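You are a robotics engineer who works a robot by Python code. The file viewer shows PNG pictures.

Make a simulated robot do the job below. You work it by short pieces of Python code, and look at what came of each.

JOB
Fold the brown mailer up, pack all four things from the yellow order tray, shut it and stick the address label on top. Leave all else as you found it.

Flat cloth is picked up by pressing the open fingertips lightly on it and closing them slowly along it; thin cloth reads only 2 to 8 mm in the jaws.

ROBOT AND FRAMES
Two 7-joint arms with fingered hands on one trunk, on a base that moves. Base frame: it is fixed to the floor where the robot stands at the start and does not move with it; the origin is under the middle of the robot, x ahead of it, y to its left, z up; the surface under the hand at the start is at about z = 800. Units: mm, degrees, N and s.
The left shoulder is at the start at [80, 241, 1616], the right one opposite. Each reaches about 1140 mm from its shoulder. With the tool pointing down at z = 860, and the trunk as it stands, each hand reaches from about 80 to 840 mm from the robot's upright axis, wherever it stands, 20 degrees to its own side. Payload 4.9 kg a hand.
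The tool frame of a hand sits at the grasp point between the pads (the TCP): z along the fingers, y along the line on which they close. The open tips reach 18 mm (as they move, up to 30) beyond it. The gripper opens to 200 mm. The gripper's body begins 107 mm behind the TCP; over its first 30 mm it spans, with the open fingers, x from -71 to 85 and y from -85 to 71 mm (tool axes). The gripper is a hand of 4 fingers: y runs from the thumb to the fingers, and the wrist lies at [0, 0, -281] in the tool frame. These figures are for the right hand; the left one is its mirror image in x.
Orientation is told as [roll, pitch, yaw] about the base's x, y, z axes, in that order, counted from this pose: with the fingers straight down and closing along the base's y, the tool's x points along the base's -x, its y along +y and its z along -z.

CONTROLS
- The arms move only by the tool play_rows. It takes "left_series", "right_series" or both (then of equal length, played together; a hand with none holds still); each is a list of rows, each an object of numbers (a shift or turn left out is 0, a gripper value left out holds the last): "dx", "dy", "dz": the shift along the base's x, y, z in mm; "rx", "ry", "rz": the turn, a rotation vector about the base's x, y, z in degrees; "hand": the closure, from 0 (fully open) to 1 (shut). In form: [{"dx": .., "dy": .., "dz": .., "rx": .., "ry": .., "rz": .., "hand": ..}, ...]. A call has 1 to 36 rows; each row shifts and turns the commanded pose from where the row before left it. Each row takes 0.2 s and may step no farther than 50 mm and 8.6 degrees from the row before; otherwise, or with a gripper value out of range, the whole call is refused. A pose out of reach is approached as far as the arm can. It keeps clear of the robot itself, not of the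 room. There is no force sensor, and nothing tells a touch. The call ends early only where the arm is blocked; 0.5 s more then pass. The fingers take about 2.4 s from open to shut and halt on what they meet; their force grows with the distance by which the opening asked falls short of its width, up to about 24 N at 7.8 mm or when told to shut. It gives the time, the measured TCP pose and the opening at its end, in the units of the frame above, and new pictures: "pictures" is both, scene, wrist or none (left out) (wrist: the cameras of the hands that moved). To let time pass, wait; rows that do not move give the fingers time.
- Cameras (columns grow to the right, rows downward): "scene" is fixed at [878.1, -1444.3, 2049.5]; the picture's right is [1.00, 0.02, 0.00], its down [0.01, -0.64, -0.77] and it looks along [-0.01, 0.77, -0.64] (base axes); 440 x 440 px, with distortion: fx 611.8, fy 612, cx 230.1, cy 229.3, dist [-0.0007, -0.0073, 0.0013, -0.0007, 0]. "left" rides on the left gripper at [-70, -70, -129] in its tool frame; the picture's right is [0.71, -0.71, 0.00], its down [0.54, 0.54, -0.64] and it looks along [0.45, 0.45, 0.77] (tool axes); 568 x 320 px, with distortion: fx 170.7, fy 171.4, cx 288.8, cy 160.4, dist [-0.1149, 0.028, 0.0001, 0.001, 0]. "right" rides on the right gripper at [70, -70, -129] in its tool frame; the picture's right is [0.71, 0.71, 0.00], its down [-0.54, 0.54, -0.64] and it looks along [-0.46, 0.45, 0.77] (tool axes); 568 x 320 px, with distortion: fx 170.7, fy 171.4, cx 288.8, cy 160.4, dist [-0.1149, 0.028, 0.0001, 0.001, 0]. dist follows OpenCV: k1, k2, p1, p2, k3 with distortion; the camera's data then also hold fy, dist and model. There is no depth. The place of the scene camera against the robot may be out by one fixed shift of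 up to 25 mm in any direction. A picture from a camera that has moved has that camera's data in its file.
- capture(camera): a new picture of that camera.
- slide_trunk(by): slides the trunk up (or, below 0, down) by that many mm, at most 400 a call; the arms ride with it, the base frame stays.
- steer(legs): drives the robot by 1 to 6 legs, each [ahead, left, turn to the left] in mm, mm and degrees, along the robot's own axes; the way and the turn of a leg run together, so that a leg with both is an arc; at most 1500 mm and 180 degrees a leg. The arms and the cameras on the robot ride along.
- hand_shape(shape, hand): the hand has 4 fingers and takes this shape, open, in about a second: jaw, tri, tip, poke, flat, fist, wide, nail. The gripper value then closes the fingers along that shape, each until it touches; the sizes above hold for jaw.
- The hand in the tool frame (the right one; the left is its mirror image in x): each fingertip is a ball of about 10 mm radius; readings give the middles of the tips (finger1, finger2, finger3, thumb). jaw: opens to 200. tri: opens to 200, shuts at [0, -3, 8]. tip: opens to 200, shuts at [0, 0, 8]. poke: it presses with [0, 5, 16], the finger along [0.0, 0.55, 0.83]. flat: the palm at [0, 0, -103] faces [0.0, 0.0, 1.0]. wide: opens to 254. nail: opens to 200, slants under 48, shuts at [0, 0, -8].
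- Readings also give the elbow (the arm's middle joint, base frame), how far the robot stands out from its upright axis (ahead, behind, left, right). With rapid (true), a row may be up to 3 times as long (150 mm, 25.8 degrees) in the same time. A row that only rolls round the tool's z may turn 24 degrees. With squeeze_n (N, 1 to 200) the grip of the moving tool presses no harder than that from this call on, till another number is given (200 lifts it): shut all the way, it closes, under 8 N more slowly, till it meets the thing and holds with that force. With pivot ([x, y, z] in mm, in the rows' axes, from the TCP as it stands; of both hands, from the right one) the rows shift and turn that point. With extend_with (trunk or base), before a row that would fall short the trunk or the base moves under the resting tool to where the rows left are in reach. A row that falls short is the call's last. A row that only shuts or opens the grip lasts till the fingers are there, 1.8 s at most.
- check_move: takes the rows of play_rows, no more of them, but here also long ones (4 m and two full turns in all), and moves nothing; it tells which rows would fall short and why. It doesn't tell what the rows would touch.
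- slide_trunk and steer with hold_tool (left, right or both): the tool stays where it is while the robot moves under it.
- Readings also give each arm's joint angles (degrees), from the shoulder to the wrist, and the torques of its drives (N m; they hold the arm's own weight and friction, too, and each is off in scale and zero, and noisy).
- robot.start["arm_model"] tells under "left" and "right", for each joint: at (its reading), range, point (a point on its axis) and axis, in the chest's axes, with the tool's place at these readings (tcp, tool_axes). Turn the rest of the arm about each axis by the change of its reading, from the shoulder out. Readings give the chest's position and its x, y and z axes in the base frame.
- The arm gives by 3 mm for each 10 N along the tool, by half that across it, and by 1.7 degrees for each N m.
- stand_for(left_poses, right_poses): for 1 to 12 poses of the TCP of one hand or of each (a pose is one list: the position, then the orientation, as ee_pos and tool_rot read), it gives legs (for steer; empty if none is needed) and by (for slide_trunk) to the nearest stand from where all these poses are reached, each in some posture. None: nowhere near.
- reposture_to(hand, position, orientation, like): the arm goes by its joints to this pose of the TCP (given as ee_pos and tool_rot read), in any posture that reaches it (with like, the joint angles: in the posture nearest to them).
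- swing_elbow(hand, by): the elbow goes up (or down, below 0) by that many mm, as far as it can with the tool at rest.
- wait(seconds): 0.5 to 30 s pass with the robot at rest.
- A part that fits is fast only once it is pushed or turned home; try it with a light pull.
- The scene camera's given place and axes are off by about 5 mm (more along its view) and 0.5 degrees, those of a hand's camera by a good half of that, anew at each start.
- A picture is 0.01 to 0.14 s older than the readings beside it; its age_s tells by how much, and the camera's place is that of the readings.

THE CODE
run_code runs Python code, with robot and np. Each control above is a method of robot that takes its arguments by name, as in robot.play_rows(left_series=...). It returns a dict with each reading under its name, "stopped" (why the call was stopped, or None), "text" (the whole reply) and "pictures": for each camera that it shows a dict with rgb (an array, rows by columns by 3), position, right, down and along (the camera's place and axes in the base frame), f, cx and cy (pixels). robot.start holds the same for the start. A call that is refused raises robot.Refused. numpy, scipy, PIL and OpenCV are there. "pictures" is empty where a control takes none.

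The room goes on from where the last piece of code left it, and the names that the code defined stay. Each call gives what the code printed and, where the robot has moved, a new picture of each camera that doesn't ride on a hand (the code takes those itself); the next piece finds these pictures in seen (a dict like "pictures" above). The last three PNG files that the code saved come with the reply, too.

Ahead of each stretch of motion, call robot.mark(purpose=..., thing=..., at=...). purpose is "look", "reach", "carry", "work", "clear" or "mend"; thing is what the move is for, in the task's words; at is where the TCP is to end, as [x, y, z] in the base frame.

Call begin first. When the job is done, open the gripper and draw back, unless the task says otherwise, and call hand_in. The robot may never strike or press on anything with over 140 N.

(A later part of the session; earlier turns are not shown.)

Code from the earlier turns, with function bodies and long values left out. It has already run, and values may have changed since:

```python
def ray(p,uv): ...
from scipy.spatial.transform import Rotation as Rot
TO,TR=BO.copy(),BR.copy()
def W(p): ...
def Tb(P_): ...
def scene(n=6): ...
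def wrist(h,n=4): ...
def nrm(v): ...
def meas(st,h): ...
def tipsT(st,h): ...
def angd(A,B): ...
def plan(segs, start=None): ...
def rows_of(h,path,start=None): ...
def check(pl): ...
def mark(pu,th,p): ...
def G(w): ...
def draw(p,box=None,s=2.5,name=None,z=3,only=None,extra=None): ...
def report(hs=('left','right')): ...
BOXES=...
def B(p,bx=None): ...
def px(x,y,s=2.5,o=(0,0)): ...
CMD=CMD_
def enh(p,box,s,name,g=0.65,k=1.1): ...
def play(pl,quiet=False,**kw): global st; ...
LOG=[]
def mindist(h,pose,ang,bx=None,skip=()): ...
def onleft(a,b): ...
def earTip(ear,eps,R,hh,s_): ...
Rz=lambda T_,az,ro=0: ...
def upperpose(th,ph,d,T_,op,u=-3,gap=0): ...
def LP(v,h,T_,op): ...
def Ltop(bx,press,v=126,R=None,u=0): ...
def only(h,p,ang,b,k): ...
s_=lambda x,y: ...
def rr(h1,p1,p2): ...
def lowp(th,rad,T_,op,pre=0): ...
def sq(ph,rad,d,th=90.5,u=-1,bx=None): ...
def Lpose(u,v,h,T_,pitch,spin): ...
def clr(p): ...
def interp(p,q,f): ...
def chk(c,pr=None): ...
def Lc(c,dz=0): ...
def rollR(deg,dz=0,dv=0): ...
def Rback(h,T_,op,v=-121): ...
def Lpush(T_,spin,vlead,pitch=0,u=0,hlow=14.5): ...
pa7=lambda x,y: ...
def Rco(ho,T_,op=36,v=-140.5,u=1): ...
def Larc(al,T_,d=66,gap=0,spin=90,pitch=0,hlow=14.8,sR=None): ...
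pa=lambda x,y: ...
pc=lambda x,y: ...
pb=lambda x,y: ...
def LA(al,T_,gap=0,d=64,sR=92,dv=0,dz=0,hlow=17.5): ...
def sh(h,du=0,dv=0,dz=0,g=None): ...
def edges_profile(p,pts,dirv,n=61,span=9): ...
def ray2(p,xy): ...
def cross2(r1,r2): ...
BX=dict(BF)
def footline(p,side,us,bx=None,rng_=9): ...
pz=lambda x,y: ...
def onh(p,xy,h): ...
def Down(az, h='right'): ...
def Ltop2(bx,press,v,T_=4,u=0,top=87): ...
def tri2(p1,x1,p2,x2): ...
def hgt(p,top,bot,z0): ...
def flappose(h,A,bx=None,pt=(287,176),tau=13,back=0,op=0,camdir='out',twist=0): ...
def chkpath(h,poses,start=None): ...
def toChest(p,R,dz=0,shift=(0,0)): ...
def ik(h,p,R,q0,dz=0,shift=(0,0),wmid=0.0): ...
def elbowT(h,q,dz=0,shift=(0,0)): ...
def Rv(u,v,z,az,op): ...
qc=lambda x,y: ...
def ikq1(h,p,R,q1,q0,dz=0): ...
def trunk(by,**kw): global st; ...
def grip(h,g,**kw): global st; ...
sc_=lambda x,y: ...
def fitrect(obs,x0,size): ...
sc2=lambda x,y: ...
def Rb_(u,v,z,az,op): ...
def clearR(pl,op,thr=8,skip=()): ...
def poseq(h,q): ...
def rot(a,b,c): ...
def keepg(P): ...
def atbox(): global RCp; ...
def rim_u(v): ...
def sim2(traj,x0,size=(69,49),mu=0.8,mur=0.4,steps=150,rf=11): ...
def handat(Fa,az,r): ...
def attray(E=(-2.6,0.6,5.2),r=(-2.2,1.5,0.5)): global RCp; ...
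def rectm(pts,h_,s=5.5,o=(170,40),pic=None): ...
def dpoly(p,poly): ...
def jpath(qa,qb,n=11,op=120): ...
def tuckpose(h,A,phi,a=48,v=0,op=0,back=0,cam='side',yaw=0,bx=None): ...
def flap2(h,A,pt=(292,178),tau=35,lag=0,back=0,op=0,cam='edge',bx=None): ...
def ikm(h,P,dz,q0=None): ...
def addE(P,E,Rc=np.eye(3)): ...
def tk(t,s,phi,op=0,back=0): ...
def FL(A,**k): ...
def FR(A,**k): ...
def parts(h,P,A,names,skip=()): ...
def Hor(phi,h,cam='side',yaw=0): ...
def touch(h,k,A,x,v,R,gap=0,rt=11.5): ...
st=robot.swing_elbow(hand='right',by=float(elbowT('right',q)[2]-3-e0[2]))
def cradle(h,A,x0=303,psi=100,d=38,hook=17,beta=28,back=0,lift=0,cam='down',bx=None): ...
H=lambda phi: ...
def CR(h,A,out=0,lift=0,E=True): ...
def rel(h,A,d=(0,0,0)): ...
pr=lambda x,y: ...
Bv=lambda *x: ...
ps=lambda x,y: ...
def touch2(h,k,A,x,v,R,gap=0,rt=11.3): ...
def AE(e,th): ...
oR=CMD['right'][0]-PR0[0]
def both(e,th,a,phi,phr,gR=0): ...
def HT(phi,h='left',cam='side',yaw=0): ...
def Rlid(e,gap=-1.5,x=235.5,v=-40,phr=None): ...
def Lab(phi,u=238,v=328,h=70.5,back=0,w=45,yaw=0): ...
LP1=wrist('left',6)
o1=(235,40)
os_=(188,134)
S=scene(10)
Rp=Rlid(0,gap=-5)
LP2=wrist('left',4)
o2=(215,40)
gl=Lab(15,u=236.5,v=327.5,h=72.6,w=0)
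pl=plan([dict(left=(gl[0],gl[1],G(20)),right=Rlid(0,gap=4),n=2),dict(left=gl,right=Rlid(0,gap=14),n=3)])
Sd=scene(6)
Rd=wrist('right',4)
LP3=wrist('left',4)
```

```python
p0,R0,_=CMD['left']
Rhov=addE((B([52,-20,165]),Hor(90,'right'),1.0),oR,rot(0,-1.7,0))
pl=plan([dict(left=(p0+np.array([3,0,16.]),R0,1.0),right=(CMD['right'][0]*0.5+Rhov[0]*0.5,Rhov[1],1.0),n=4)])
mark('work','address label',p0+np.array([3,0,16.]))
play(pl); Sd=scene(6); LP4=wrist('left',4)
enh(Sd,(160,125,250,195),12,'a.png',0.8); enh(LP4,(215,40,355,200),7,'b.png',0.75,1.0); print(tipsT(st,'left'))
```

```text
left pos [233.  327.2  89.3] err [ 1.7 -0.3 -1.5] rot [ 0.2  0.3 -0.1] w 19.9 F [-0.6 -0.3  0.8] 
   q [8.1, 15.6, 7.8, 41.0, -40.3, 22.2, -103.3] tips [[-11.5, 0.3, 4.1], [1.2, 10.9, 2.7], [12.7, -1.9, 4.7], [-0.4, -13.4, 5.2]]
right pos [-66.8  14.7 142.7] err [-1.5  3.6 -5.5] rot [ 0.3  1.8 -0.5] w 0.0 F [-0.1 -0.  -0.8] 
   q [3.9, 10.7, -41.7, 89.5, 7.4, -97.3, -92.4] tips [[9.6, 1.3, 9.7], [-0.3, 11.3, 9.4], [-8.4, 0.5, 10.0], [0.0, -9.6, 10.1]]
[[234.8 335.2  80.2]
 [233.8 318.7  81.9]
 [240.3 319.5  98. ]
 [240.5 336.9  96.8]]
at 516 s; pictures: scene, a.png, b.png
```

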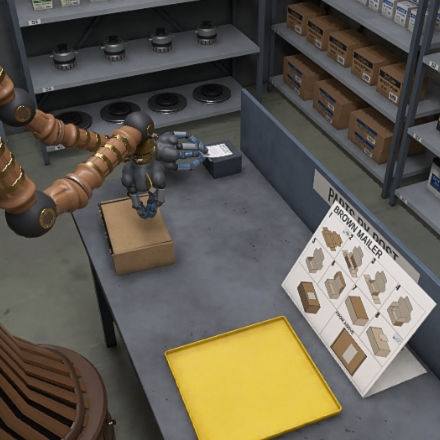

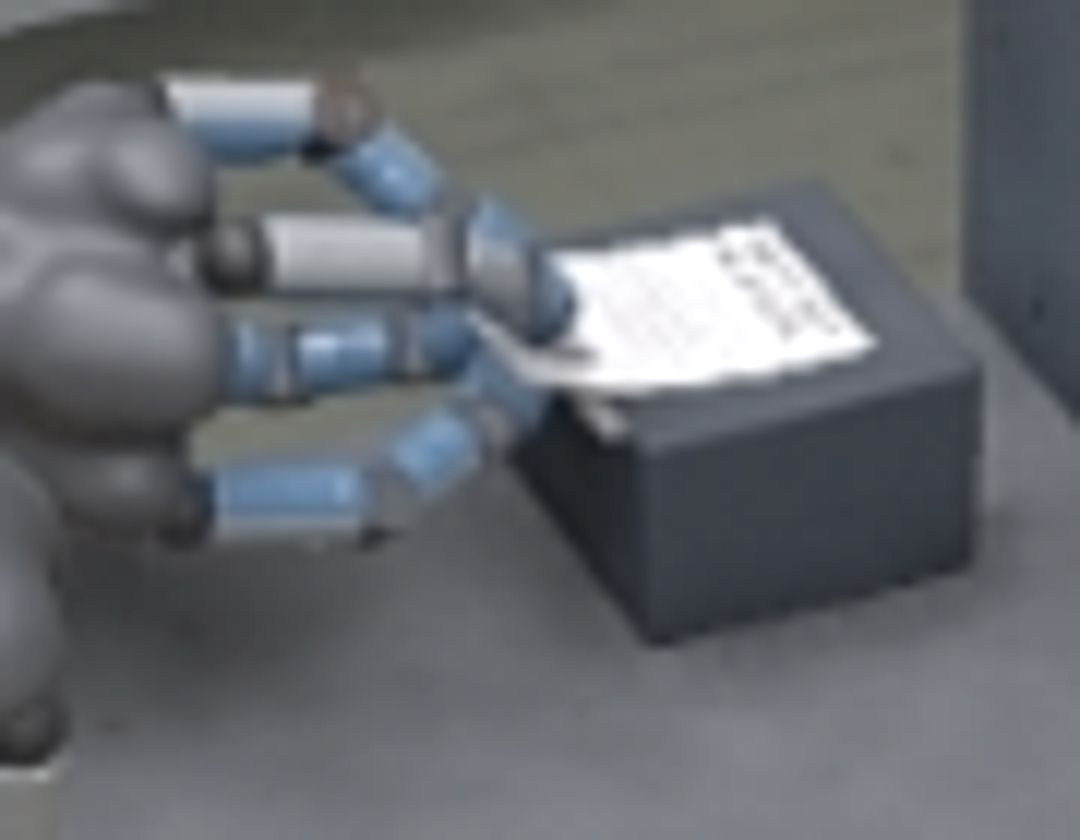

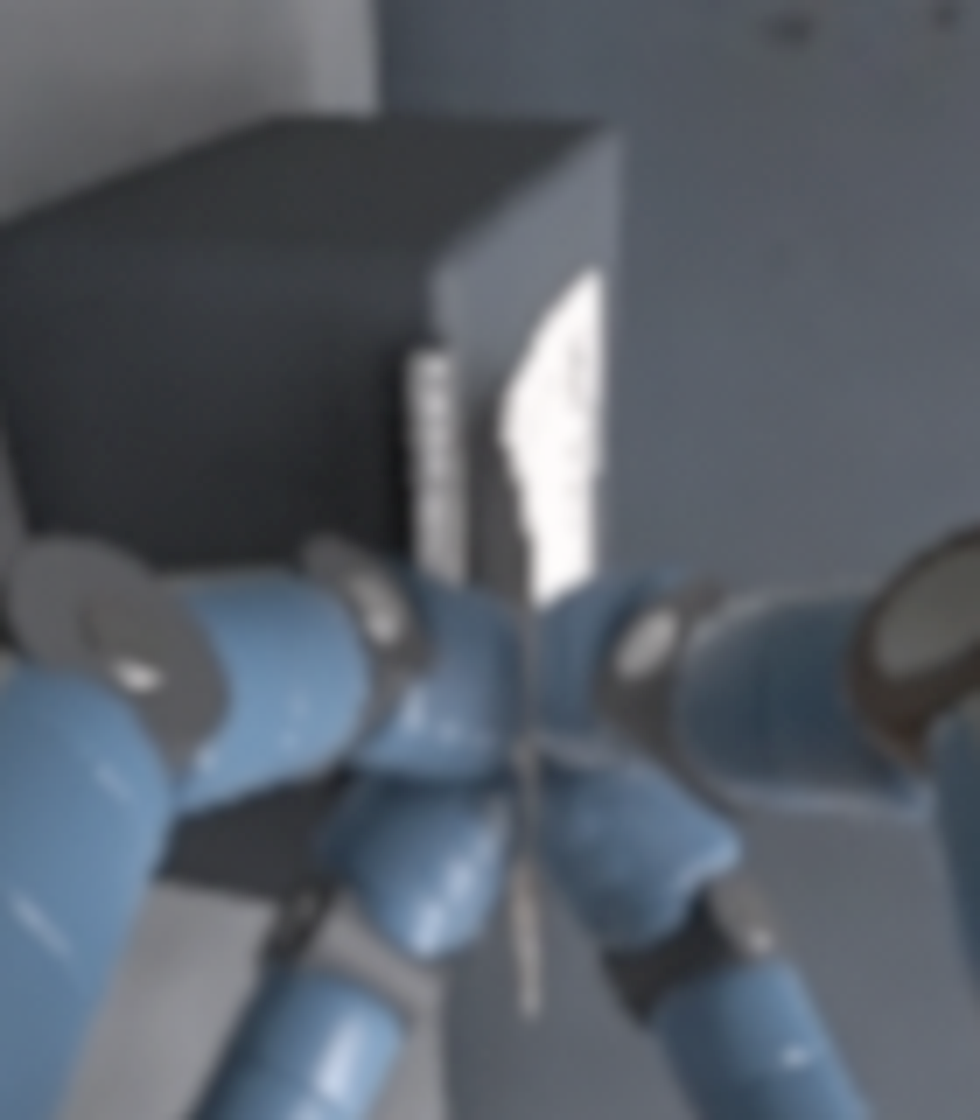

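```python
def LabP(c,phi,yaw=0,g=1.0):
    R=HT(phi,yaw=yaw); return (np.asarray(c,float)-R[:,2]*4.0,R,g)
c0=CMD['left'][0]+CMD['left'][1][:,2]*4; print(c0)
q1=LabP(c0+[12,0,38],24); q2=LabP(c0+[14,0,66],25)
pl=plan([dict(left=q1,right=Rhov,v=10),dict(left=q2,v=10)]); check(pl)
mark('work','address label',q2[0])
play(pl); Sd=scene(6); LP5=wrist('left',4)
enh(Sd,(160,110,250,195),12,'a.png',0.8); enh(LP5,(200,20,370,200),6,'b.png',0.75,1.0); print(tipsT(st,'left'))
```

```text
[235.2 327.5  89.8]
left 8 rows: every row is in reach
left fingertips at the last pose, as now bent (base frame): [[787.0, 404.0, 948.0], [793.0, 389.0, 949.0], [801.0, 393.0, 963.0], [794.0, 409.0, 963.0]]
right 8 rows: every row is in reach
right fingertips at the last pose, as now bent (base frame): [[639.0, -12.0, 956.0], [634.0, 0.0, 956.0], [647.0, 3.0, 956.0], [653.0, -9.0, 956.0]]
left pos [246.1 326.9 155.8] err [ 0.5 -0.6 -1.7] rot [ 0.   0.1 -0. ] w 17.6 F [-5.7  0.2  2.7] 
   q [62.7, 22.9, -79.1, 66.5, -21.5, -10.8, -87.1] tips [[-11.1, -0.7, 4.0], [0.8, 10.9, 4.2], [12.0, -1.2, 4.8], [-0.4, -13.4, 5.2]]
right pos [-52.2  22.  164.8] err [-0.8  1.8 -6.4] rot [ 0.3  1.8 -0.5] w 0.0 F [-0.  -0.2 -0.5] 
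   q [2.6, 13.4, -41.5, 89.6, 9.2, -99.5, -91.0] tips [[9.6, 1.3, 9.7], [-0.3, 11.3, 9.4], [-8.4, 0.5, 10.0], [0.0, -9.6, 10.1]]
[[246.6 335.3 147.4]
 [246.8 318.6 147.5]
 [254.4 319.3 162.2]
 [254.7 336.7 161.9]]
at 520 s; pictures: scene, a.png, b.png
```

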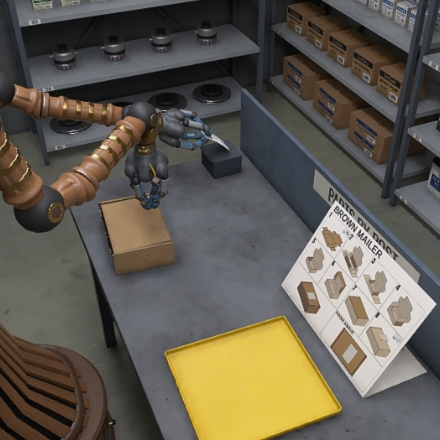

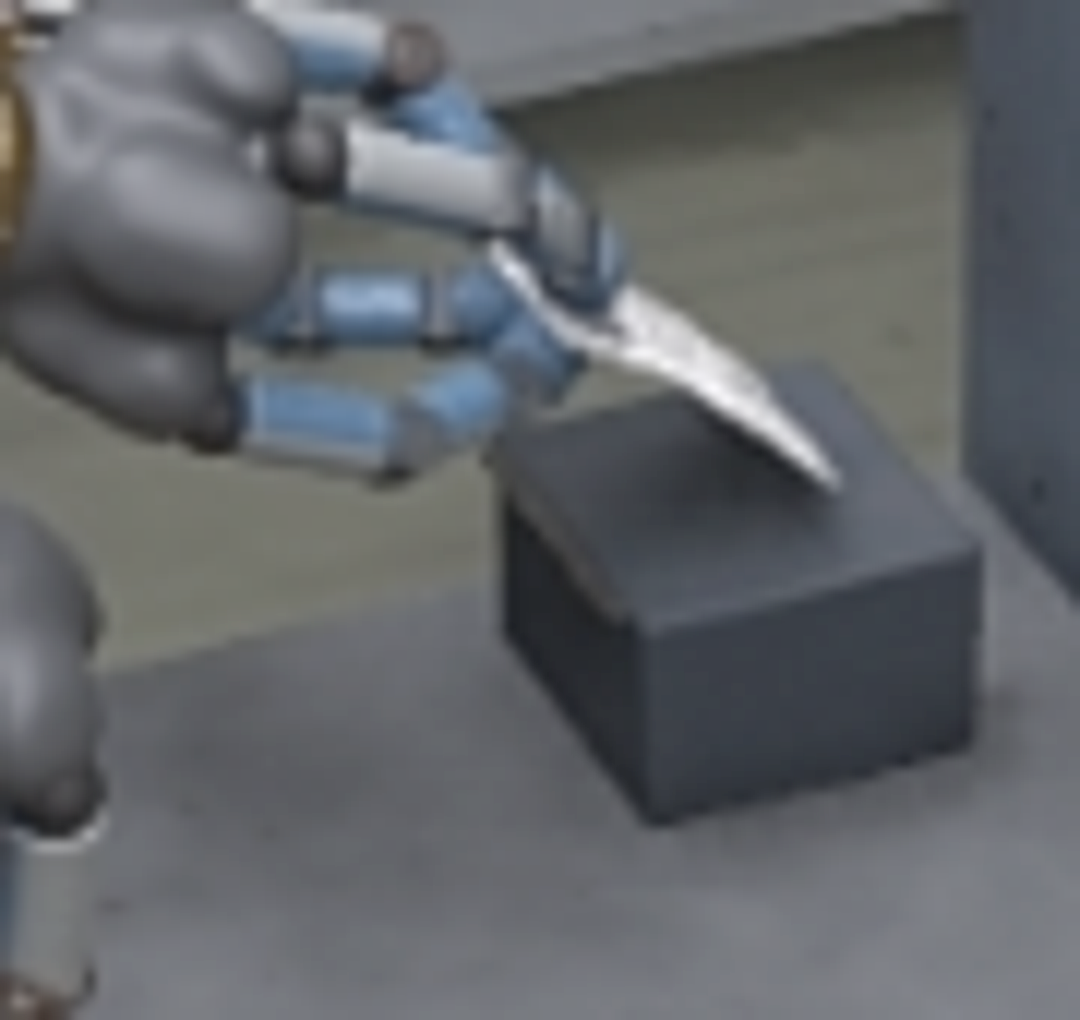

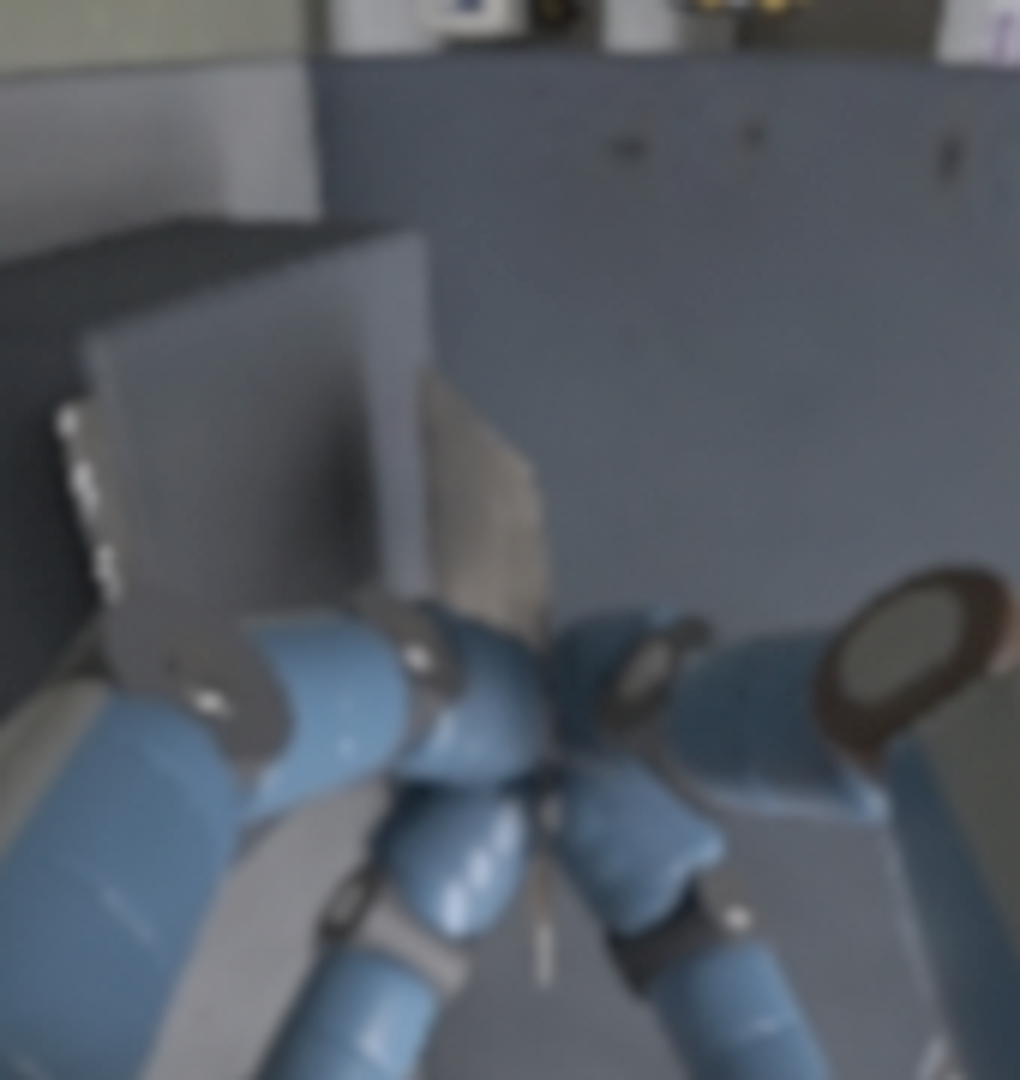

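```python
def onv(p,xy,v):
    c=Tb(p['position']); d=ray(p,xy)[0]@TR; return c+d*(v-c[1])/d[1]
oo=(160,110)
E=np.array([onv(Sd,px(*c,12,oo),288.5) for c in [(560,335),(630,362),(690,388),(760,435),(835,490)]]); print(E.round(1), np.linalg.norm(np.diff(E,axis=0),axis=1).sum())
o5=(200,20)
print('far left',onv(LP5,px(420,362,6,o5),366),'kink',onv(LP5,px(535,465,6,o5),366),'near right',onv(LP5,px(545,985,6,o5),288))
print('elbow',Tb(np.array(st['left_elbow'])),st['chest position'])
print(meas(st,'left'))
```

```text
[[238.6 288.5 160.8]
 [260.  288.5 146.6]
 [278.6 288.5 133.3]
 [300.5 288.5 112. ]
 [324.5 288.5  87. ]] 113.73230137930787
far left [323.5 366.   92.8] kink [276.2 366.  141.6] near right [240.9 288.  159.7]
elbow [-391.8  363.3  438.9] [170.0, -258.6, 1646.7]
(array([246.1, 326.9, 155.8]), array([[ 0.3, -0.3,  0.9],
       [-0.7, -0.7, -0. ],
       [ 0.6, -0.6, -0.4]]))
at 520 s; pictures: none, as the robot has not moved
```

```python
BOXES.pop('label',None)
def LabB(ub,h,phi,vb=-18,g=1.0):
    R=Hor(phi,'left','side'); return (B([ub,vb,h])-R[:,2]*4.0,R,g)
A0=AE(0,90)
Rp1=addE((B([42,-18,105.5]),Hor(90,'right'),1.0),np.zeros(3))
for ub,h,phi in [(-17.5,152,25),(-33,130,27),(-39,116,30),(-40,111,30),(-40,111,25),(-40,111,35),(-41,108,30)]:
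    P=LabB(ub,h,phi); print(ub,h,phi,mindist('left',P,A0,BX),mindist('left',(P[0],P[1],G(25)),A0,BX),'R press',rr(0,P,Rp1),'R hov',rr(0,P,CMD['right']))
w1=LabP([200,322,180],25); w2=LabP([-60,270,185],25,yaw=-2); w3=LabP([-150,130,182],25,yaw=-4); w4=LabB(-24,166,25)
pl=plan([dict(left=w1,v=25),dict(left=w2,v=42),dict(left=w3,v=40),dict(left=w4,v=25)]); check({'left':pl['left']})
q=np.array(st['left_joint angles'])
for P in pl['left']:
    q,e=ik('left',P[0],P[1],q); print('  ',P[0].round(),q.round(),round(e,1),rr(0,P,CMD['right']),mindist('left',P,A0,BX))
```

```text
-17.5 152 25 (35.3, 'f10', 'lid') (32.4, 'f20', 'lid') R press (4.7, 'th1', 'f20') R hov (19.5, 'th1', 'f21')
-33 130 27 (16.8, 'f11', 'lid') (13.5, 'f11', 'lid') R press (15.5, 'th1', 'f20') R hov (42.5, 'th1', 'f20')
-39 116 30 (5.5, 'f21', 'lid') (1.9, 'f21', 'lid') R press (19.6, 'th1', 'f20') R hov (51.4, 'f30', 'f10')
-40 111 30 (0.5, 'f21', 'lid') (-3.1, 'f21', 'lid') R press (21.5, 'th1', 'f20') R hov (54.8, 'f30', 'f10')
-40 111 25 (-3.0, 'f21', 'lid') (-6.7, 'f11', 'lid') R press (23.6, 'th1', 'f20') R hov (59.6, 'f31', 'f11')
-40 111 35 (2.8, 'f11', 'lid') (-0.7, 'f11', 'lid') R press (18.8, 'th1', 'f20') R hov (49.1, 'f30', 'f10')
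-41 108 30 (-2.5, 'f21', 'lid') (-6.1, 'f21', 'lid') R press (22.9, 'th1', 'f20') R hov (57.2, 'f30', 'f10')
left 20 rows: left hand would fall short: row 15 (row 15: the arm would meet the robot's body; short by 20.0 mm and 0.0 degrees; another posture of the arm reaches the last pose; with extend_with the robot looks for a place from which the rows are in reach)
left fingertips at the last pose, as now bent (base frame): [[566.0, -22.0, 959.0], [572.0, -38.0, 959.0], [579.0, -34.0, 973.0], [573.0, -19.0, 973.0]]
   [229. 326. 166.] [ 68.  23. -85.  70. -20. -12. -88.] 0.0 (191.9, 'wrist', 'body') (75.3, 'f12', 'disp')
   [213. 324. 174.] [ 75.  23. -91.  75. -18. -14. -90.] 0.0 (188.4, 'wrist', 'body') (88.2, 'f1tip', 'disp')
   [196. 322. 182.] [ 81.  23. -97.  79. -18. -16. -90.] 0.0 (186.1, 'wrist', 'body') (102.3, 'f1tip', 'disp')
   [159. 315. 182.] [  94.   23. -109.   84.  -19.  -17.  -90.] 0.0 (175.3, 'body', 'f30') (124.1, 'f1tip', 'disp')
   [122. 307. 183.] [ 105.   24. -121.   89.  -22.  -18.  -88.] 0.0 (162.9, 'body', 'body') (125.4, 'f20', 'oL')
   [ 85. 300. 184.] [ 107.   30. -129.   94.  -35.  -21.  -70.] 0.0 (150.6, 'body', 'body') (107.0, 'f20', 'oL')
   [ 48. 292. 185.] [ 107.   35. -136.   98.  -44.  -25.  -56.] 0.0 (144.7, 'body', 'body') (98.0, 'f20', 'sL')
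   [ 11. 285. 185.] [ 107.   40. -142.  101.  -50.  -30.  -47.] 0.0 (139.4, 'body', 'f20') (91.9, 'f20', 'sL')
   [-26. 278. 186.] [ 105.   45. -147.  104.  -54.  -35.  -40.] 5.2 (140.1, 'f30', 'body') (86.4, 'f20', 'sL')
   [-64. 270. 187.] [ 107.   46. -147.  107.  -46.  -32.  -47.] 37.2 (136.4, 'f30', 'body') (81.7, 'f20', 'sL')
   [-82. 242. 186.] [ 102.   47. -147.  109.  -41.  -37.  -49.] 57.3 (108.9, 'f30', 'f20') (70.3, 'f20', 'sL')
   [-100.  214.  185.] [  92.   48. -147.  111.  -38.  -48.  -47.] 74.8 (84.8, 'f30', 'f20') (67.2, 'f20', 'lid')
   [-118.  186.  185.] [  77.   48. -147.  113.  -35.  -64.  -40.] 87.6 (66.9, 'f30', 'f20') (66.6, 'f20', 'lid')
   [-136.  158.  184.] [  59.   48. -147.  112.  -32.  -82.  -31.] 93.0 (53.2, 'f31', 'f20') (67.6, 'f21', 'lid')
   [-154.  130.  184.] [  45.   47. -147.  110.  -29.  -95.  -23.] 91.5 (46.6, 'f31', 'f20') (68.6, 'f21', 'lid')
   [-149.  110.  180.] [  42.   46. -147.  108.  -30.  -96.  -21.] 78.5 (34.7, 'f31', 'f20') (64.9, 'f21', 'lid')
   [-145.   90.  177.] [  39.   45. -147.  106.  -31.  -96.  -19.] 65.1 (27.9, 'f32', 'f20') (61.1, 'f21', 'lid')
   [-140.   70.  174.] [  37.   45. -147.  105.  -32.  -96.  -18.] 51.3 (26.9, 'th2', 'f20') (57.3, 'f21', 'lid')
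   [-136.   50.  171.] [  36.   44. -147.  103.  -33.  -95.  -17.] 37.2 (19.7, 'th1', 'f20') (53.5, 'f21', 'lid')
   [-132.   30.  168.] [  35.   43. -147.  102.  -34.  -94.  -16.] 22.8 (19.3, 'th1', 'f21') (49.7, 'f10', 'lid')
at 520 s; pictures: scene
```

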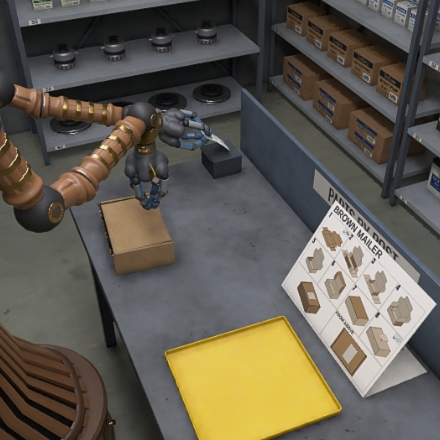

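```python
q0=np.array(st['left_joint angles'])
for nm,Wp in [('a',LabP([-60,270,190],25,yaw=-2)),('b',LabP([-120,200,190],25,yaw=-4)),('c',LabP([-150,130,190],25,yaw=-4))]:
  for like in ([-5,-30,5,100,-60,-10,-60],[10,-30,-20,100,-40,-15,-70],[0,-30,-20,100,-10,-15,-100]):
    q1,e=ik('left',Wp[0],Wp[1],np.array(like,float)); print(nm,q1.round(),round(e,1),'elbow',elbowT('left',q1).round())
    out=[]
    for f in np.linspace(0,1,11):
        P=poseq('left',q0*(1-f)+q1*f); out.append((P[0].round().astype(int).tolist(),int(angd(P[1],Wp[1])),int(rr(0,(P[0],P[1],1),CMD['right'])[0])))
    print('    ',out)
```

```text
a [-39. -37.  22. 108. -43. -17. -73.] 0.0 elbow [-688.  385.  465.]
     [([242, 328, 160], 1, 195), ([254, 223, 193], 7, 112), ([241, 140, 213], 13, 42), ([210, 80, 219], 18, -12), ([167, 45, 212], 21, -36), ([114, 33, 195], 22, -37), ([59, 46, 174], 21, -53), ([7, 80, 156], 19, -25), ([-35, 134, 149], 14, 21), ([-60, 200, 159], 8, 73), ([-64, 270, 192], 0, 134)]
a [-31. -35.  19. 108. -32. -14. -88.] 0.0 elbow [-698.  355.  458.]
     [([242, 328, 160], 1, 195), ([255, 230, 194], 7, 118), ([245, 153, 216], 13, 53), ([218, 98, 225], 17, 2), ([179, 65, 221], 20, -22), ([131, 53, 207], 21, -41), ([79, 63, 188], 20, -30), ([28, 93, 171], 18, -35), ([-17, 141, 162], 13, 22), ([-49, 202, 167], 7, 78), ([-64, 270, 192], 0, 134)]
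a [ -22.  -33.   16.  108.  -11.  -12. -113.] 0.0 elbow [-706.  316.  451.]
     [([242, 328, 160], 1, 195), ([254, 238, 194], 6, 126), ([247, 168, 217], 12, 67), ([224, 118, 229], 16, 21), ([190, 88, 228], 19, -2), ([148, 78, 218], 20, -22), ([100, 85, 202], 19, -21), ([50, 110, 186], 17, -17), ([3, 152, 175], 13, 21), ([-37, 207, 175], 7, 83), ([-64, 270, 192], 0, 134)]
b [-24. -39.   7. 111. -54. -15. -71.] 0.0 elbow [-740.  334.  475.]
     [([242, 328, 160], 3, 195), ([250, 222, 191], 7, 111), ([236, 137, 213], 12, 38), ([205, 75, 225], 17, -16), ([162, 35, 224], 19, -46), ([111, 17, 215], 20, -42), ([54, 20, 200], 20, -41), ([-2, 42, 185], 17, -21), ([-54, 82, 175], 13, -10), ([-97, 137, 175], 7, 18), ([-124, 200, 192], 0, 83)]
b [-17. -39.   4. 111. -43. -11. -86.] 0.0 elbow [-750.  302.  473.]
     [([242, 328, 160], 3, 195), ([250, 228, 191], 7, 116), ([237, 148, 215], 12, 49), ([209, 90, 228], 16, -3), ([170, 53, 230], 19, -34), ([122, 35, 223], 20, -44), ([69, 36, 210], 19, -49), ([13, 56, 195], 17, -25), ([-41, 91, 184], 13, -19), ([-88, 141, 181], 7, 19), ([-124, 200, 192], 0, 83)]
b [  -9.  -39.    2.  111.  -20.   -9. -112.] 0.0 elbow [-757.  266.  471.]
     [([242, 328, 160], 3, 195), ([249, 233, 191], 6, 121), ([238, 159, 214], 12, 59), ([212, 105, 229], 16, 10), ([176, 70, 233], 18, -17), ([132, 53, 228], 19, -39), ([81, 54, 217], 18, -37), ([27, 70, 203], 16, -34), ([-28, 101, 191], 12, -8), ([-80, 146, 186], 7, 22), ([-124, 200, 192], 0, 83)]
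c [-12. -40.  -7. 112. -66. -15. -69.] 0.0 elbow [-766.  273.  478.]
     [([242, 328, 160], 3, 195), ([246, 224, 187], 6, 112), ([231, 140, 209], 11, 39), ([202, 76, 222], 14, -17), ([161, 32, 227], 17, -48), ([112, 7, 224], 18, -44), ([57, 0, 214], 17, -43), ([0, 10, 202], 15, -32), ([-57, 37, 192], 11, -11), ([-110, 78, 187], 6, -7), ([-154, 130, 192], 0, 46)]
c [ -2. -41. -10. 112. -54.  -9. -85.] 0.0 elbow [-776.  228.  482.]
     [([242, 328, 160], 3, 195), ([245, 230, 187], 6, 118), ([231, 152, 209], 11, 50), ([204, 93, 224], 14, -1), ([167, 53, 231], 17, -35), ([122, 29, 230], 18, -46), ([70, 21, 222], 17, -46), ([14, 29, 211], 15, -40), ([-44, 50, 199], 11, -9), ([-101, 85, 192], 6, -17), ([-154, 130, 192], 0, 46)]
c [   5.  -42.  -11.  112.  -27.   -6. -115.] 0.0 elbow [-780.  194.  487.]
     [([242, 328, 160], 3, 195), ([244, 234, 185], 6, 122), ([230, 160, 207], 10, 58), ([205, 104, 223], 14, 9), ([170, 65, 231], 16, -22), ([126, 42, 231], 17, -44), ([76, 35, 224], 17, -44), ([21, 40, 214], 14, -38), ([-37, 59, 203], 11, -11), ([-97, 89, 194], 6, -18), ([-154, 130, 192], 0, 46)]
at 520 s; pictures: none, as the robot has not moved
```

```python
mark('carry','address label',LabB(-24,166,25)[0])
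st=robot.swing_elbow(hand='left',by=-30); LOG.append(st['text']); print(st['stopped'],st['text'][:300]); report(('left',)); print('elbow',Tb(np.array(st['left_elbow'])))
pl=plan([dict(left=w1,v=25),dict(left=w2,v=42),dict(left=w3,v=40),dict(left=w4,v=25)]); check({'left':pl['left']})
q=np.array(st['left_joint angles'])
for P in pl['left']:
    q,e=ik('left',P[0],P[1],q); print('  ',P[0].round(),q.round(),round(e,1))
```

```text
None t: 521.3
left_ee_pos: [789.6, 396.1, 956.1]
left_tool_rot: [-56.4, 39.7, 137.4]
left_gripper_width: 17.6
left_shape: jaw
left_fingertips: [[-11.1, -0.7, 4.0], [0.8, 10.9, 4.2], [12.0, -1.2, 4.8], [-0.4, -13.4, 5.2]]
left_joint angles: [56.3, 16.6, -62.1, 66.7, 9.4, -10.3, -129.0]
left_joint torques:
left pos [246.2 326.8 156.1] err [ 0.7 -0.7 -1.4] rot [0.1 0.2 0. ] w 17.6 F [-1.7 -0.2  1.1] 
   q [56.3, 16.6, -62.1, 66.7, 9.4, -10.3, -129.0] tips [[-11.1, -0.7, 4.0], [0.8, 10.9, 4.2], [12.0, -1.2, 4.8], [-0.4, -13.4, 5.2]]
elbow [-401.9  324.2  425.3]
left 20 rows: left hand would fall short: row 15 (row 15: the arm would meet the robot's body; short by 20.0 mm and 0.0 degrees; another posture of the arm reaches the last pose; with extend_with the robot looks for a place from which the rows are in reach)
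left fingertips at the last pose, as now bent (base frame): [[566.0, -22.0, 959.0], [572.0, -38.0, 959.0], [579.0, -34.0, 973.0], [573.0, -19.0, 973.0]]
   [229. 326. 166.] [  62.   15.  -66.   70.   11.  -12. -132.] 0.0
   [213. 324. 174.] [  70.   13.  -73.   75.   13.  -14. -136.] 0.0
   [196. 322. 182.] [  81.   10.  -81.   79.   16.  -16. -141.] 0.0
   [159. 315. 182.] [  14.   -2.   -1.   84.   33.  -21. -172.] 0.6
   [122. 307. 183.] [   8.   -7.    4.   89.   34.  -21. -172.] 0.0
   [ 85. 300. 184.] [   7.  -12.    5.   94.   34.  -21. -172.] 0.0
   [ 48. 292. 185.] [   5.  -17.    6.   98.   35.  -20. -172.] 0.0
   [ 11. 285. 185.] [   3.  -21.    7.  101.   36.  -18. -172.] 0.0
   [-26. 278. 186.] [   2.  -26.    7.  104.   37.  -17. -172.] 0.0
   [-64. 270. 187.] [  -0.  -31.    7.  107.   38.  -14. -172.] 0.0
   [-82. 242. 186.] [   3.  -33.    3.  108.   36.  -13. -172.] 0.0
   [-100.  214.  185.] [   6.  -36.   -2.  109.   34.  -11. -172.] 0.0
   [-118.  186.  185.] [   8.  -38.   -6.  110.   31.   -9. -172.] 0.0
   [-136.  158.  184.] [  10.  -40.   -9.  110.   29.   -7. -172.] 0.0
   [-154.  130.  184.] [  12.  -42.  -12.  110.   27.   -5. -172.] 0.0
   [-149.  110.  180.] [  15.  -42.  -16.  109.   25.   -4. -172.] 0.0
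   [-145.   90.  177.] [  18.  -42.  -19.  108.   22.   -4. -172.] 0.0
   [-140.   70.  174.] [  21.  -42.  -22.  106.   20.   -3. -172.] 0.0
   [-136.   50.  171.] [  24.  -42.  -25.  105.   18.   -2. -172.] 0.0
   [-132.   30.  168.] [  27.  -42.  -28.  103.   16.   -1. -172.] 0.0
at 521 s; pictures: scene
```

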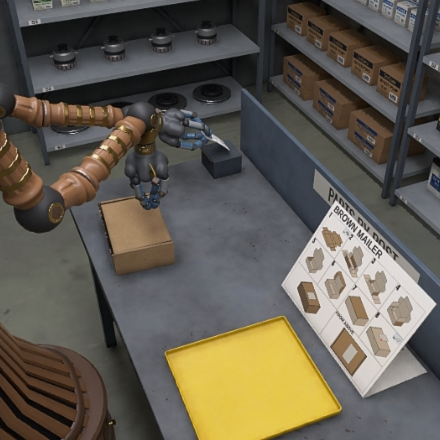

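```python
def simL(pl,show=True):
    q=np.array(st['left_joint angles']); Q=[]
    for P in pl['left']:
        q,e=ik('left',P[0],P[1],q); Q.append(np.r_[q,e])
    return np.array(Q)
def chk(pl,h='left'):
    path=pl[h]
    if len(path)>36: path=[path[i] for i in np.linspace(0,len(path)-1,36).round().astype(int)]
    return robot.check_move(**{h+'_series':rows_of(h,path)})['text'].split('\n')[0][:130]
fin=[dict(left=LabB(-24,166,25),v=25),dict(left=LabB(-39,116,32),v=25)]
cands={}
for nm,wa,wb in [('A',LabP([190,255,185],25),LabP([-60,215,185],25,yaw=-2)),
                 ('B',LabP([200,230,185],25),LabP([-60,205,185],25,yaw=-2)),
                 ('C',LabP([180,255,190],38),LabP([-60,215,195],35,yaw=-2)),
                 ('D',LabP([170,290,195],40),LabP([-60,230,195],35,yaw=-2)),
                 ('E',LabP([180,255,175],12),LabP([-60,215,180],15,yaw=-2)),
                 ('F',LabP([160,290,170],10),LabP([-60,240,180],15,yaw=-2)),
                 ('G',LabP([170,240,185],25,yaw=-15),LabP([-60,205,185],25,yaw=-12)),
                 ('H',LabP([170,270,185],25,yaw=-20),LabP([-60,205,185],25,yaw=-12)),
                 ]:
    pl=plan([dict(left=wa,v=25),dict(left=wb,v=42),dict(left=LabP([-150,120,182],25,yaw=-4),v=40)]+fin); cands[nm]=(wa,wb)
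    Q=simL(pl); print(nm,chk(pl)); print('    max|q1|',np.abs(Q[:,0]).max().round(),'maxstep',np.abs(np.diff(Q[:,:7],axis=0)).max(0).round(),'q7min',Q[:,6].min().round(),'end',Q[-1].round())
```

```text
A left hand would fall short: row 14 (row 14: the arm would meet the robot's body; short by 11.0 mm and 0.0 degrees; another posture
    max|q1| 68.0 maxstep [14.  8. 16.  5. 12.  3. 20.] q7min -172.0 end [  32.  -42.  -29.   99.   14.   -6. -172.    0.]
B left hand would fall short: row 15 (row 15: the arm would meet the robot's body; short by 17.0 mm and 0.0 degrees; another posture
    max|q1| 57.0 maxstep [ 9.  8. 12.  5. 14.  2. 22.] q7min -172.0 end [  32.  -42.  -29.   99.   14.   -6. -172.    0.]
C left hand would fall short: row 14 (row 14: the arm would meet the robot's body; short by 11.0 mm and 1.0 degrees; another posture
    max|q1| 64.0 maxstep [10. 10.  9.  6.  4.  7. 15.] q7min -172.0 end [  32.  -42.  -29.   99.   14.   -6. -172.    0.]
D left hand would fall short: row 13 (row 13: the arm would meet the robot's body; short by 10.0 mm and 1.0 degrees; another posture
    max|q1| 70.0 maxstep [12. 11. 11.  7.  3.  8. 15.] q7min -172.0 end [  32.  -42.  -29.   99.   14.   -6. -172.    0.]
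E every row is in reach
    max|q1| 81.0 maxstep [14.  7. 22.  6. 52.  6. 43.] q7min -134.0 end [  55.  -51.  -27.   99. -114.   21.  -60.    0.]
F every row is in reach
    max|q1| 107.0 maxstep [ 94.  11.  17.   4.  91. 100.  32.] q7min -172.0 end [  12.   46. -147.   92.  164.   98. -172.   55.]
G left hand would fall short: row 10, 11, 12, 13, 14, 15 (row 10: joint 1, 3 at its end (1 is at the shoulder); short by 7.0 mm and 
    max|q1| 107.0 maxstep [21.  7. 11.  5. 28. 24. 33.] q7min -134.0 end [  35.   42. -147.   98.  -29.  -89.  -16.   23.]
H left hand would fall short: row 10, 11, 12, 13, 14, 15 (row 10: joint 1, 3 at its end (1 is at the shoulder); short by 3.0 mm and 
    max|q1| 107.0 maxstep [21.  5. 12.  6. 38. 24. 41.] q7min -131.0 end [  35.   42. -147.   98.  -29.  -89.  -16.   23.]
at 521 s; pictures: scene
```

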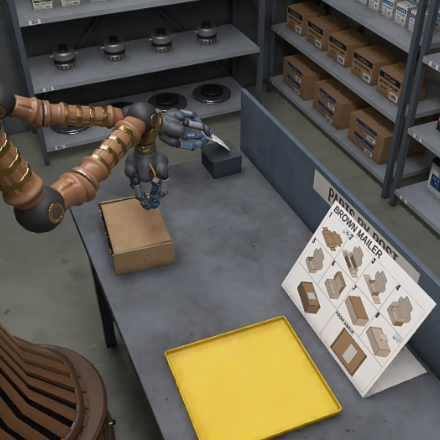

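```python
r=robot.check_move(left_series=rows_of('left',plan([dict(left=cands['E'][0],v=25)])['left'])); print({k:(v if k!='pictures' else '') for k,v in r.items()})
for phi in (5,10,15):
  for va in (255,290,315):
    for yw in (0,8):
        wa=LabP([170,va,170],phi,yaw=yw); wb=LabP([-60,min(va-30,255),178],phi+2,yaw=yw/2)
        pl=plan([dict(left=wa,v=25),dict(left=wb,v=42),dict(left=LabP([-155,120,178],18,yaw=-4),v=40)]+fin)
        Q=simL(pl); print(phi,va,yw,chk(pl)[:60],'| max|q1|',np.abs(Q[:,0]).max().round(),'step',np.abs(np.diff(Q[:,:7],axis=0)).max(0).round(),'end',Q[-1].round())
```

```text
{'stopped': None, 'text': 'every row is in reach\nleft fingertips at the last pose, as now bent (base frame): [[755.0, 311.0, 967.0], [762.0, 296.0, 967.0], [766.0, 298.0, 983.0], [759.0, 314.0, 983.0]]', 'every row is in reach': '', 'left fingertips at the last pose, as now bent (base frame)': [[755.0, 311.0, 967.0], [762.0, 296.0, 967.0], [766.0, 298.0, 983.0], [759.0, 314.0, 983.0]], 'pictures': ''}
5 255 0 left hand would fall short: row 9 (row 9: the arm would meet | max|q1| 78.0 step [15.  8. 25.  6. 27.  7. 19.] end [  50.  -49.  -28.   99. -116.   17.  -55.    0.]
5 255 8 left hand would fall short: row 16, 17, 18, 19, 22 (row 16:  | max|q1| 52.0 step [10.  6. 14.  6. 16.  7. 18.] end [  30.  -41.  -28.   99.   -6.   -6. -150.    0.]
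5 290 0 every row is in reach | max|q1| 107.0 step [87. 12. 28.  8. 89. 89. 27.] end [  12.   46. -147.   92.  164.   98. -172.   55.]
5 290 8 left hand would fall short: row 16, 17, 18, 19, 22 (row 16:  | max|q1| 54.0 step [ 8.  6. 13.  6. 19.  8. 14.] end [  26.  -40.  -28.   99.  -31.   -7. -123.    0.]
5 315 0 every row is in reach | max|q1| 107.0 step [87. 12. 27.  8. 89. 89. 22.] end [  12.   46. -147.   92.  164.   98. -172.   55.]
5 315 8 left hand would fall short: row 15, 16, 17, 18, 19 (row 15:  | max|q1| 58.0 step [ 9.  7. 16.  6. 23.  8. 17.] end [  22.  -38.  -28.   99.  -45.   -8. -107.    0.]
10 255 0 every row is in reach | max|q1| 107.0 step [87. 12. 21.  8. 89. 89. 28.] end [  12.   46. -147.   92.  164.   98. -172.   55.]
10 255 8 left hand would fall short: row 16 (row 16: the arm would me | max|q1| 53.0 step [39.  6. 42.  6. 29.  6. 28.] end [  32.  -42.  -29.   99.    9.   -6. -167.    0.]
10 290 0 every row is in reach | max|q1| 107.0 step [87. 12. 19.  8. 89. 89. 37.] end [  12.   46. -147.   92.  164.   98. -172.   55.]
10 290 8 left hand would fall short: row 16, 17, 18, 19, 22 (row 16:  | max|q1| 55.0 step [17.  5. 19.  6. 18.  6. 15.] end [  28.  -40.  -28.   99.  -19.   -6. -136.    0.]
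10 315 0 every row is in reach | max|q1| 107.0 step [87. 12. 21.  8. 89. 89. 37.] end [  12.   46. -147.   92.  164.   98. -172.   55.]
10 315 8 left hand would fall short: row 14, 16, 17, 18, 19, 22 (row  | max|q1| 63.0 step [20.  6. 24.  6. 24.  6. 21.] end [  21.  -38.  -28.   99.  -47.   -9. -104.    0.]
15 255 0 left hand would fall short: row 10, 11, 12, 13, 14, 15 (row  | max|q1| 107.0 step [87. 12. 18.  8. 89. 89. 35.] end [  12.   46. -147.   92.  164.   98. -172.   55.]
15 255 8 left hand would fall short: row 10, 11, 12, 13, 14, 15 (row  | max|q1| 53.0 step [11.  6. 12.  6. 47. 11. 46.] end [  4. -33. -24.  99. -65. -19. -76.   0.]
15 290 0 left hand would fall short: row 9, 10, 11, 12, 13, 14, 15 (r | max|q1| 107.0 step [87. 12. 18.  8. 89. 89. 36.] end [  12.   46. -147.   92.  164.   98. -172.   55.]
15 290 8 left hand would fall short: row 13, 16, 17, 18, 19, 22 (row  | max|q1| 71.0 step [41.  5. 40.  6. 15.  4. 11.] end [  27.  -40.  -28.   99.  -23.   -6. -131.    0.]
15 315 0 left hand would fall short: row 9, 10, 11, 12, 13, 14, 15 (r | max|q1| 107.0 step [87. 12. 15.  8. 89. 89. 38.] end [  12.   46. -147.   92.  164.   98. -172.   55.]
15 315 8 left hand would fall short: row 16, 17, 18, 19, 22 (row 16:  | max|q1| 70.0 step [30.  5. 33.  6. 20.  3. 16.] end [  27.  -40.  -28.   99.  -24.   -6. -130.    0.]
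at 521 s; pictures: scene
```

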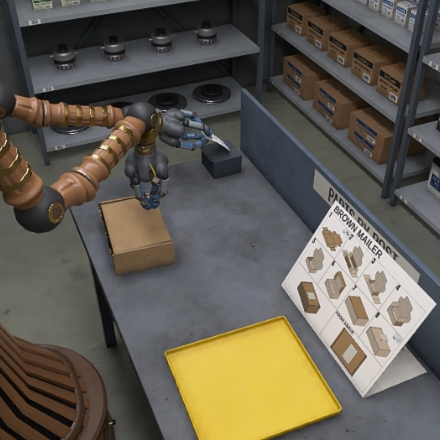

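```python
q0=np.array(st['left_joint angles'])
LABPTS=lambda P:(lambda c,a:np.array([c+np.array([a[0]*d,a[1]*d,0])+np.array([-a[1],a[0],0])*s+[0,0,-hh] for d,hh in((40,30),(78,70)) for s in(-39,39)]))(P[0],nrm(P[1][:2,2]))
for Wp in [LabP([120,290,185],20),LabP([60,280,185],20),LabP([100,240,185],20),LabP([40,250,185],20),LabP([0,285,180],20),LabP([-30,280,180],20)]:
    q1,e=ik('left',Wp[0],Wp[1],np.array([8,-15,0,90,-50,0,-85.])); print(Wp[0].round(),q1.round(),round(e,1),'elbow',elbowT('left',q1).round())
    out=[]
    for f in np.linspace(0,1,9):
        P=poseq('left',q0*(1-f)+q1*f); out.append((P[0].round().astype(int).tolist(),int(angd(P[1],Wp[1])),int(rr(0,(P[0],P[1],1),CMD['right'])[0])))
    print('    ',out)
```

```text
[116. 290. 186.] [-55. -16.  48.  88. -23. -10. -99.] 0.0 elbow [-541.  321.  409.]
     [([243, 328, 161], 5, 196), ([254, 254, 185], 5, 136), ([244, 197, 191], 9, 86), ([217, 162, 183], 12, 52), ([182, 149, 167], 13, 42), ([146, 160, 151], 12, 31), ([119, 191, 143], 10, 55), ([107, 238, 153], 5, 97), ([116, 290, 186], 0, 146)]
[ 56. 280. 186.] [-36. -20.  30.  95. -29.  -9. -94.] 0.0 elbow [-599.  314.  416.]
     [([243, 328, 161], 5, 196), ([249, 254, 184], 5, 134), ([235, 198, 193], 9, 84), ([207, 162, 190], 11, 50), ([169, 148, 179], 12, 32), ([129, 156, 166], 12, 22), ([92, 183, 158], 10, 50), ([66, 227, 163], 5, 84), ([56, 280, 186], 0, 131)]
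[ 96. 240. 186.] [ -30.  -14.   24.   91.  -24.  -10. -104.] 0.0 elbow [-563.  273.  403.]
     [([243, 328, 161], 5, 196), ([253, 264, 186], 4, 143), ([247, 215, 199], 6, 99), ([228, 180, 201], 8, 65), ([201, 161, 196], 9, 47), ([170, 159, 187], 9, 40), ([139, 173, 179], 7, 38), ([113, 201, 177], 4, 60), ([96, 240, 186], 0, 98)]
[ 36. 250. 186.] [-25. -21.  19.  97. -33.  -9. -93.] 0.0 elbow [-619.  288.  415.]
     [([243, 328, 161], 5, 196), ([247, 256, 184], 4, 136), ([234, 202, 195], 8, 86), ([207, 165, 196], 10, 51), ([171, 148, 190], 11, 31), ([131, 150, 180], 11, 16), ([92, 169, 172], 8, 37), ([59, 204, 173], 5, 60), ([36, 250, 186], 0, 99)]
[ -4. 285. 181.] [  28.  -23.   -8.   99. -112.   20.  -32.] 0.0 elbow [-634.  154.  420.]
     [([243, 328, 161], 5, 196), ([243, 307, 195], 3, 165), ([232, 291, 223], 8, 142), ([212, 280, 243], 12, 128), ([183, 271, 252], 14, 126), ([148, 266, 250], 14, 117), ([105, 265, 236], 12, 109), ([55, 270, 212], 7, 120), ([-4, 285, 181], 0, 137)]
[-34. 280. 181.] [  24.  -27.   -5.  101. -108.   19.  -35.] 0.0 elbow [-662.  154.  429.]
     [([243, 328, 161], 5, 196), ([242, 300, 194], 3, 160), ([229, 281, 221], 8, 133), ([205, 268, 239], 12, 118), ([172, 259, 247], 15, 117), ([131, 255, 244], 14, 101), ([84, 255, 231], 12, 98), ([29, 263, 209], 7, 113), ([-34, 280, 181], 0, 141)]
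at 521 s; pictures: none, as the robot has not moved
```

```python
for Wp,like in [(LabP([-26,286,172],16),[0,-26,8,97,-75,8,-60]),(LabP([-26,286,175],15),[8,-26,3,97,-88,12,-50]),(LabP([-60,270,178],15),[5,-30,3,100,-80,10,-55])]:
    q1,e=ik('left',Wp[0],Wp[1],np.array(like,float)); print(Wp[0].round(),q1.round(),round(e,1),'elbow',elbowT('left',q1).round())
    out=[]
    for f in np.linspace(0,1,9):
        P=poseq('left',q0*(1-f)+q1*f); out.append((P[0].round().astype(int).tolist(),int(angd(P[1],Wp[1])),int(rr(0,(P[0],P[1],1),CMD['right'])[0])))
    print('    ',out)
    cur={'left':[Wp[0],Wp[1],1.0],'right':CMD['right']}
    pl=plan([dict(left=LabP([-150,135,182],22,yaw=-4),v=40)]+fin,start=cur); q=q1
    Q=[]
    for P in pl['left']:
        q,e=ik('left',P[0],P[1],q); Q.append(q.round().astype(int).tolist())
    print('    ',Q[::2],Q[-1],elbowT('left',q).round())
print(st['left_tool_rot'],Rot.from_matrix((TR@CMD['left'][1])@np.diag([-1,1,-1.]).T).as_euler('xyz',degrees=True))
```

```text
[-30. 286. 173.] [  5. -26.   5.  96. -71.  11. -64.] 0.0 elbow [-669.  214.  426.]
     [([243, 328, 161], 9, 196), ([242, 284, 186], 5, 151), ([228, 254, 203], 6, 117), ([202, 235, 210], 9, 96), ([166, 226, 209], 10, 87), ([123, 227, 202], 10, 80), ([74, 238, 192], 8, 89), ([23, 257, 182], 5, 104), ([-30, 286, 173], 0, 146)]
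     [[5, -29, 3, 99, -72, 8, -64], [6, -36, -4, 105, -73, 4, -66], [10, -42, -11, 108, -75, 2, -69], [12, -41, -17, 107, -76, -2, -71], [15, -39, -24, 104, -77, -6, -71], [13, -37, -26, 102, -72, -12, -75], [8, -34, -25, 99, -64, -17, -79]] [8, -34, -25, 99, -64, -17, -79] [-729.  178.  456.]
[-30. 286. 176.] [ 17. -25.  -0.  96. -77.  16. -63.] 0.0 elbow [-661.  179.  425.]
     [([243, 328, 161], 10, 196), ([241, 296, 188], 5, 159), ([228, 274, 208], 6, 131), ([203, 261, 219], 8, 115), ([170, 254, 222], 10, 112), ([129, 254, 217], 10, 103), ([81, 258, 207], 8, 107), ([28, 269, 193], 5, 114), ([-30, 286, 176], 0, 146)]
     [[16, -29, -2, 99, -79, 14, -62], [14, -36, -6, 105, -82, 9, -61], [14, -43, -12, 108, -83, 5, -62], [9, -40, -17, 107, -81, -4, -64], [10, -38, -23, 104, -80, -10, -66], [8, -35, -25, 102, -74, -15, -71], [4, -33, -24, 99, -65, -19, -76]] [4, -33, -24, 99, -65, -19, -76] [-726.  192.  453.]
[-64. 270. 179.] [ 17. -30.  -1.  99. -71.  16. -69.] 0.0 elbow [-691.  169.  439.]
     [([243, 328, 161], 10, 196), ([239, 289, 187], 5, 154), ([222, 262, 205], 6, 122), ([193, 246, 215], 9, 104), ([155, 238, 217], 10, 92), ([109, 237, 213], 10, 87), ([56, 242, 204], 9, 87), ([-2, 253, 192], 5, 102), ([-64, 270, 179], 0, 134)]
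     [[16, -33, -3, 101, -73, 14, -68], [13, -38, -7, 105, -75, 9, -67], [11, -42, -11, 108, -77, 3, -67], [11, -40, -17, 107, -78, -3, -68], [13, -39, -23, 104, -78, -7, -69], [11, -36, -26, 102, -73, -13, -73], [7, -34, -25, 99, -64, -18, -78]] [7, -34, -25, 99, -64, -18, -78] [-728.  183.  455.]
[-56.4, 39.7, 137.4] [-56.6  39.9 137.3]
at 521 s; pictures: none, as the robot has not moved
```

```python
Wp=LabP([-60,270,178],15)
q1,e=ik('left',Wp[0],Wp[1],np.array([5,-30,3,100,-80,10,-55.]))
ori=Rot.from_matrix((TR@Wp[1])@np.diag([-1,1,-1.]).T).as_euler('xyz',degrees=True)
mark('carry','address label',LabB(-24,166,25)[0])
st=robot.reposture_to(hand='left',position=[float(a) for a in W(Wp[0])],orientation=[float(a) for a in ori],like=[float(a) for a in q1]); LOG.append(st['text'])
print(st['stopped']); CMD['left']=[Wp[0],Wp[1],1.0]; report(); print('elbow',Tb(np.array(st['left_elbow'])))
Sd=scene(6); LP6=wrist('left',4)
enh(Sd,(60,110,260,290),5.5,'a.png',0.8); enh(LP6,(160,20,410,240),4.5,'b.png',0.75,1.0)
```

```text
Traceback (most recent call last):
  File "code377", line 5, in <module>
    st=robot.reposture_to(hand='left',position=[float(a) for a in W(Wp[0])],orientation=[float(a) for a in ori],like=[float(a) for a in q1]); LOG.append(st['text'])
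Refused: it found no way there; nothing moved
at 521 s; pictures: scene
```

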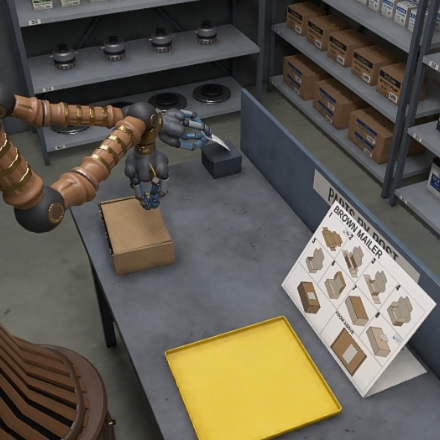

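```python
Wp=LabP([-26,292,176],16)
q1,e=ik('left',Wp[0],Wp[1],np.array([-6,-26,13,96,-66,6,-64.])); print(q1.round(),e,elbowT('left',q1).round(),elbowT('left',np.array([-3.1,-25.7,9.7,95.5,-71.0,6.7,-62.0])).round())
out=[]
for f in np.linspace(0,1,9):
    P=poseq('left',q0*(1-f)+q1*f); out.append((P[0].round().astype(int).tolist(),int(angd(P[1],Wp[1])),int(rr(0,(P[0],P[1],1),CMD['right'])[0]),elbowT('left',q0*(1-f)+q1*f).round().tolist()))
print(out)
```

```text
[ -2. -26.  10.  97. -65.   8. -68.] 0.004280406566869549 [-673.  237.  428.] [-669.  240.  426.]
[([243, 328, 161], 9, 196, [-401.0, 325.0, 424.0]), ([243, 278, 186], 6, 147, [-414.0, 286.0, 413.0]), ([228, 242, 201], 7, 109, [-437.0, 253.0, 405.0]), ([200, 220, 206], 9, 86, [-468.0, 226.0, 400.0]), ([162, 211, 203], 11, 74, [-505.0, 208.0, 398.0]), ([117, 215, 195], 11, 69, [-546.0, 199.0, 400.0]), ([68, 230, 186], 9, 81, [-589.0, 201.0, 405.0]), ([18, 256, 179], 5, 103, [-632.0, 214.0, 414.0]), ([-30, 292, 177], 0, 151, [-673.0, 237.0, 428.0])]
at 521 s; pictures: none, as the robot has not moved
```

```python
ori=Rot.from_matrix((TR@Wp[1])@np.diag([-1,1,-1.]).T).as_euler('xyz',degrees=True)
mark('carry','address label',LabB(-24,166,25)[0])
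try:
    st=robot.reposture_to(hand='left',position=[float(a) for a in W(Wp[0])],orientation=[float(a) for a in ori],like=[float(a) for a in q1]); LOG.append(st['text'])
    print(st['stopped']); CMD['left']=[Wp[0],Wp[1],1.0]; report(); print('elbow',Tb(np.array(st['left_elbow'])))
    Sd=scene(6); LP6=wrist('left',4)
    enh(Sd,(60,110,260,290),5.5,'a.png',0.8); enh(LP6,(160,20,410,240),4.5,'b.png',0.75,1.0)
except robot.Refused as e: print('refused',e)
```

```text
None
left pos [-29.9 291.2 177.6] err [-0.1 -0.8  0.5] rot [0.2 0.  0.2] w 16.6 F [-0.4 -0.2  0.3] 
   q [-1.5, -26.6, 9.2, 97.4, -64.5, 7.8, -68.6] tips [[-10.9, 0.0, 3.8], [-0.4, 11.0, 4.0], [12.0, -1.2, 4.8], [-0.4, -13.4, 5.2]]
right pos [-52.2  21.7 164.8] err [-0.8  1.6 -6.4] rot [ 0.3  1.8 -0.5] w 0.0 F [-0.   0.1  0.5] 
   q [2.5, 13.6, -41.4, 89.3, 9.4, -99.4, -90.9] tips [[9.6, 1.3, 9.7], [-0.3, 11.3, 9.4], [-8.4, 0.5, 10.0], [0.0, -9.6, 10.1]]
elbow [-672.   232.5  429.2]
at 526 s; pictures: scene, a.png, b.png
```

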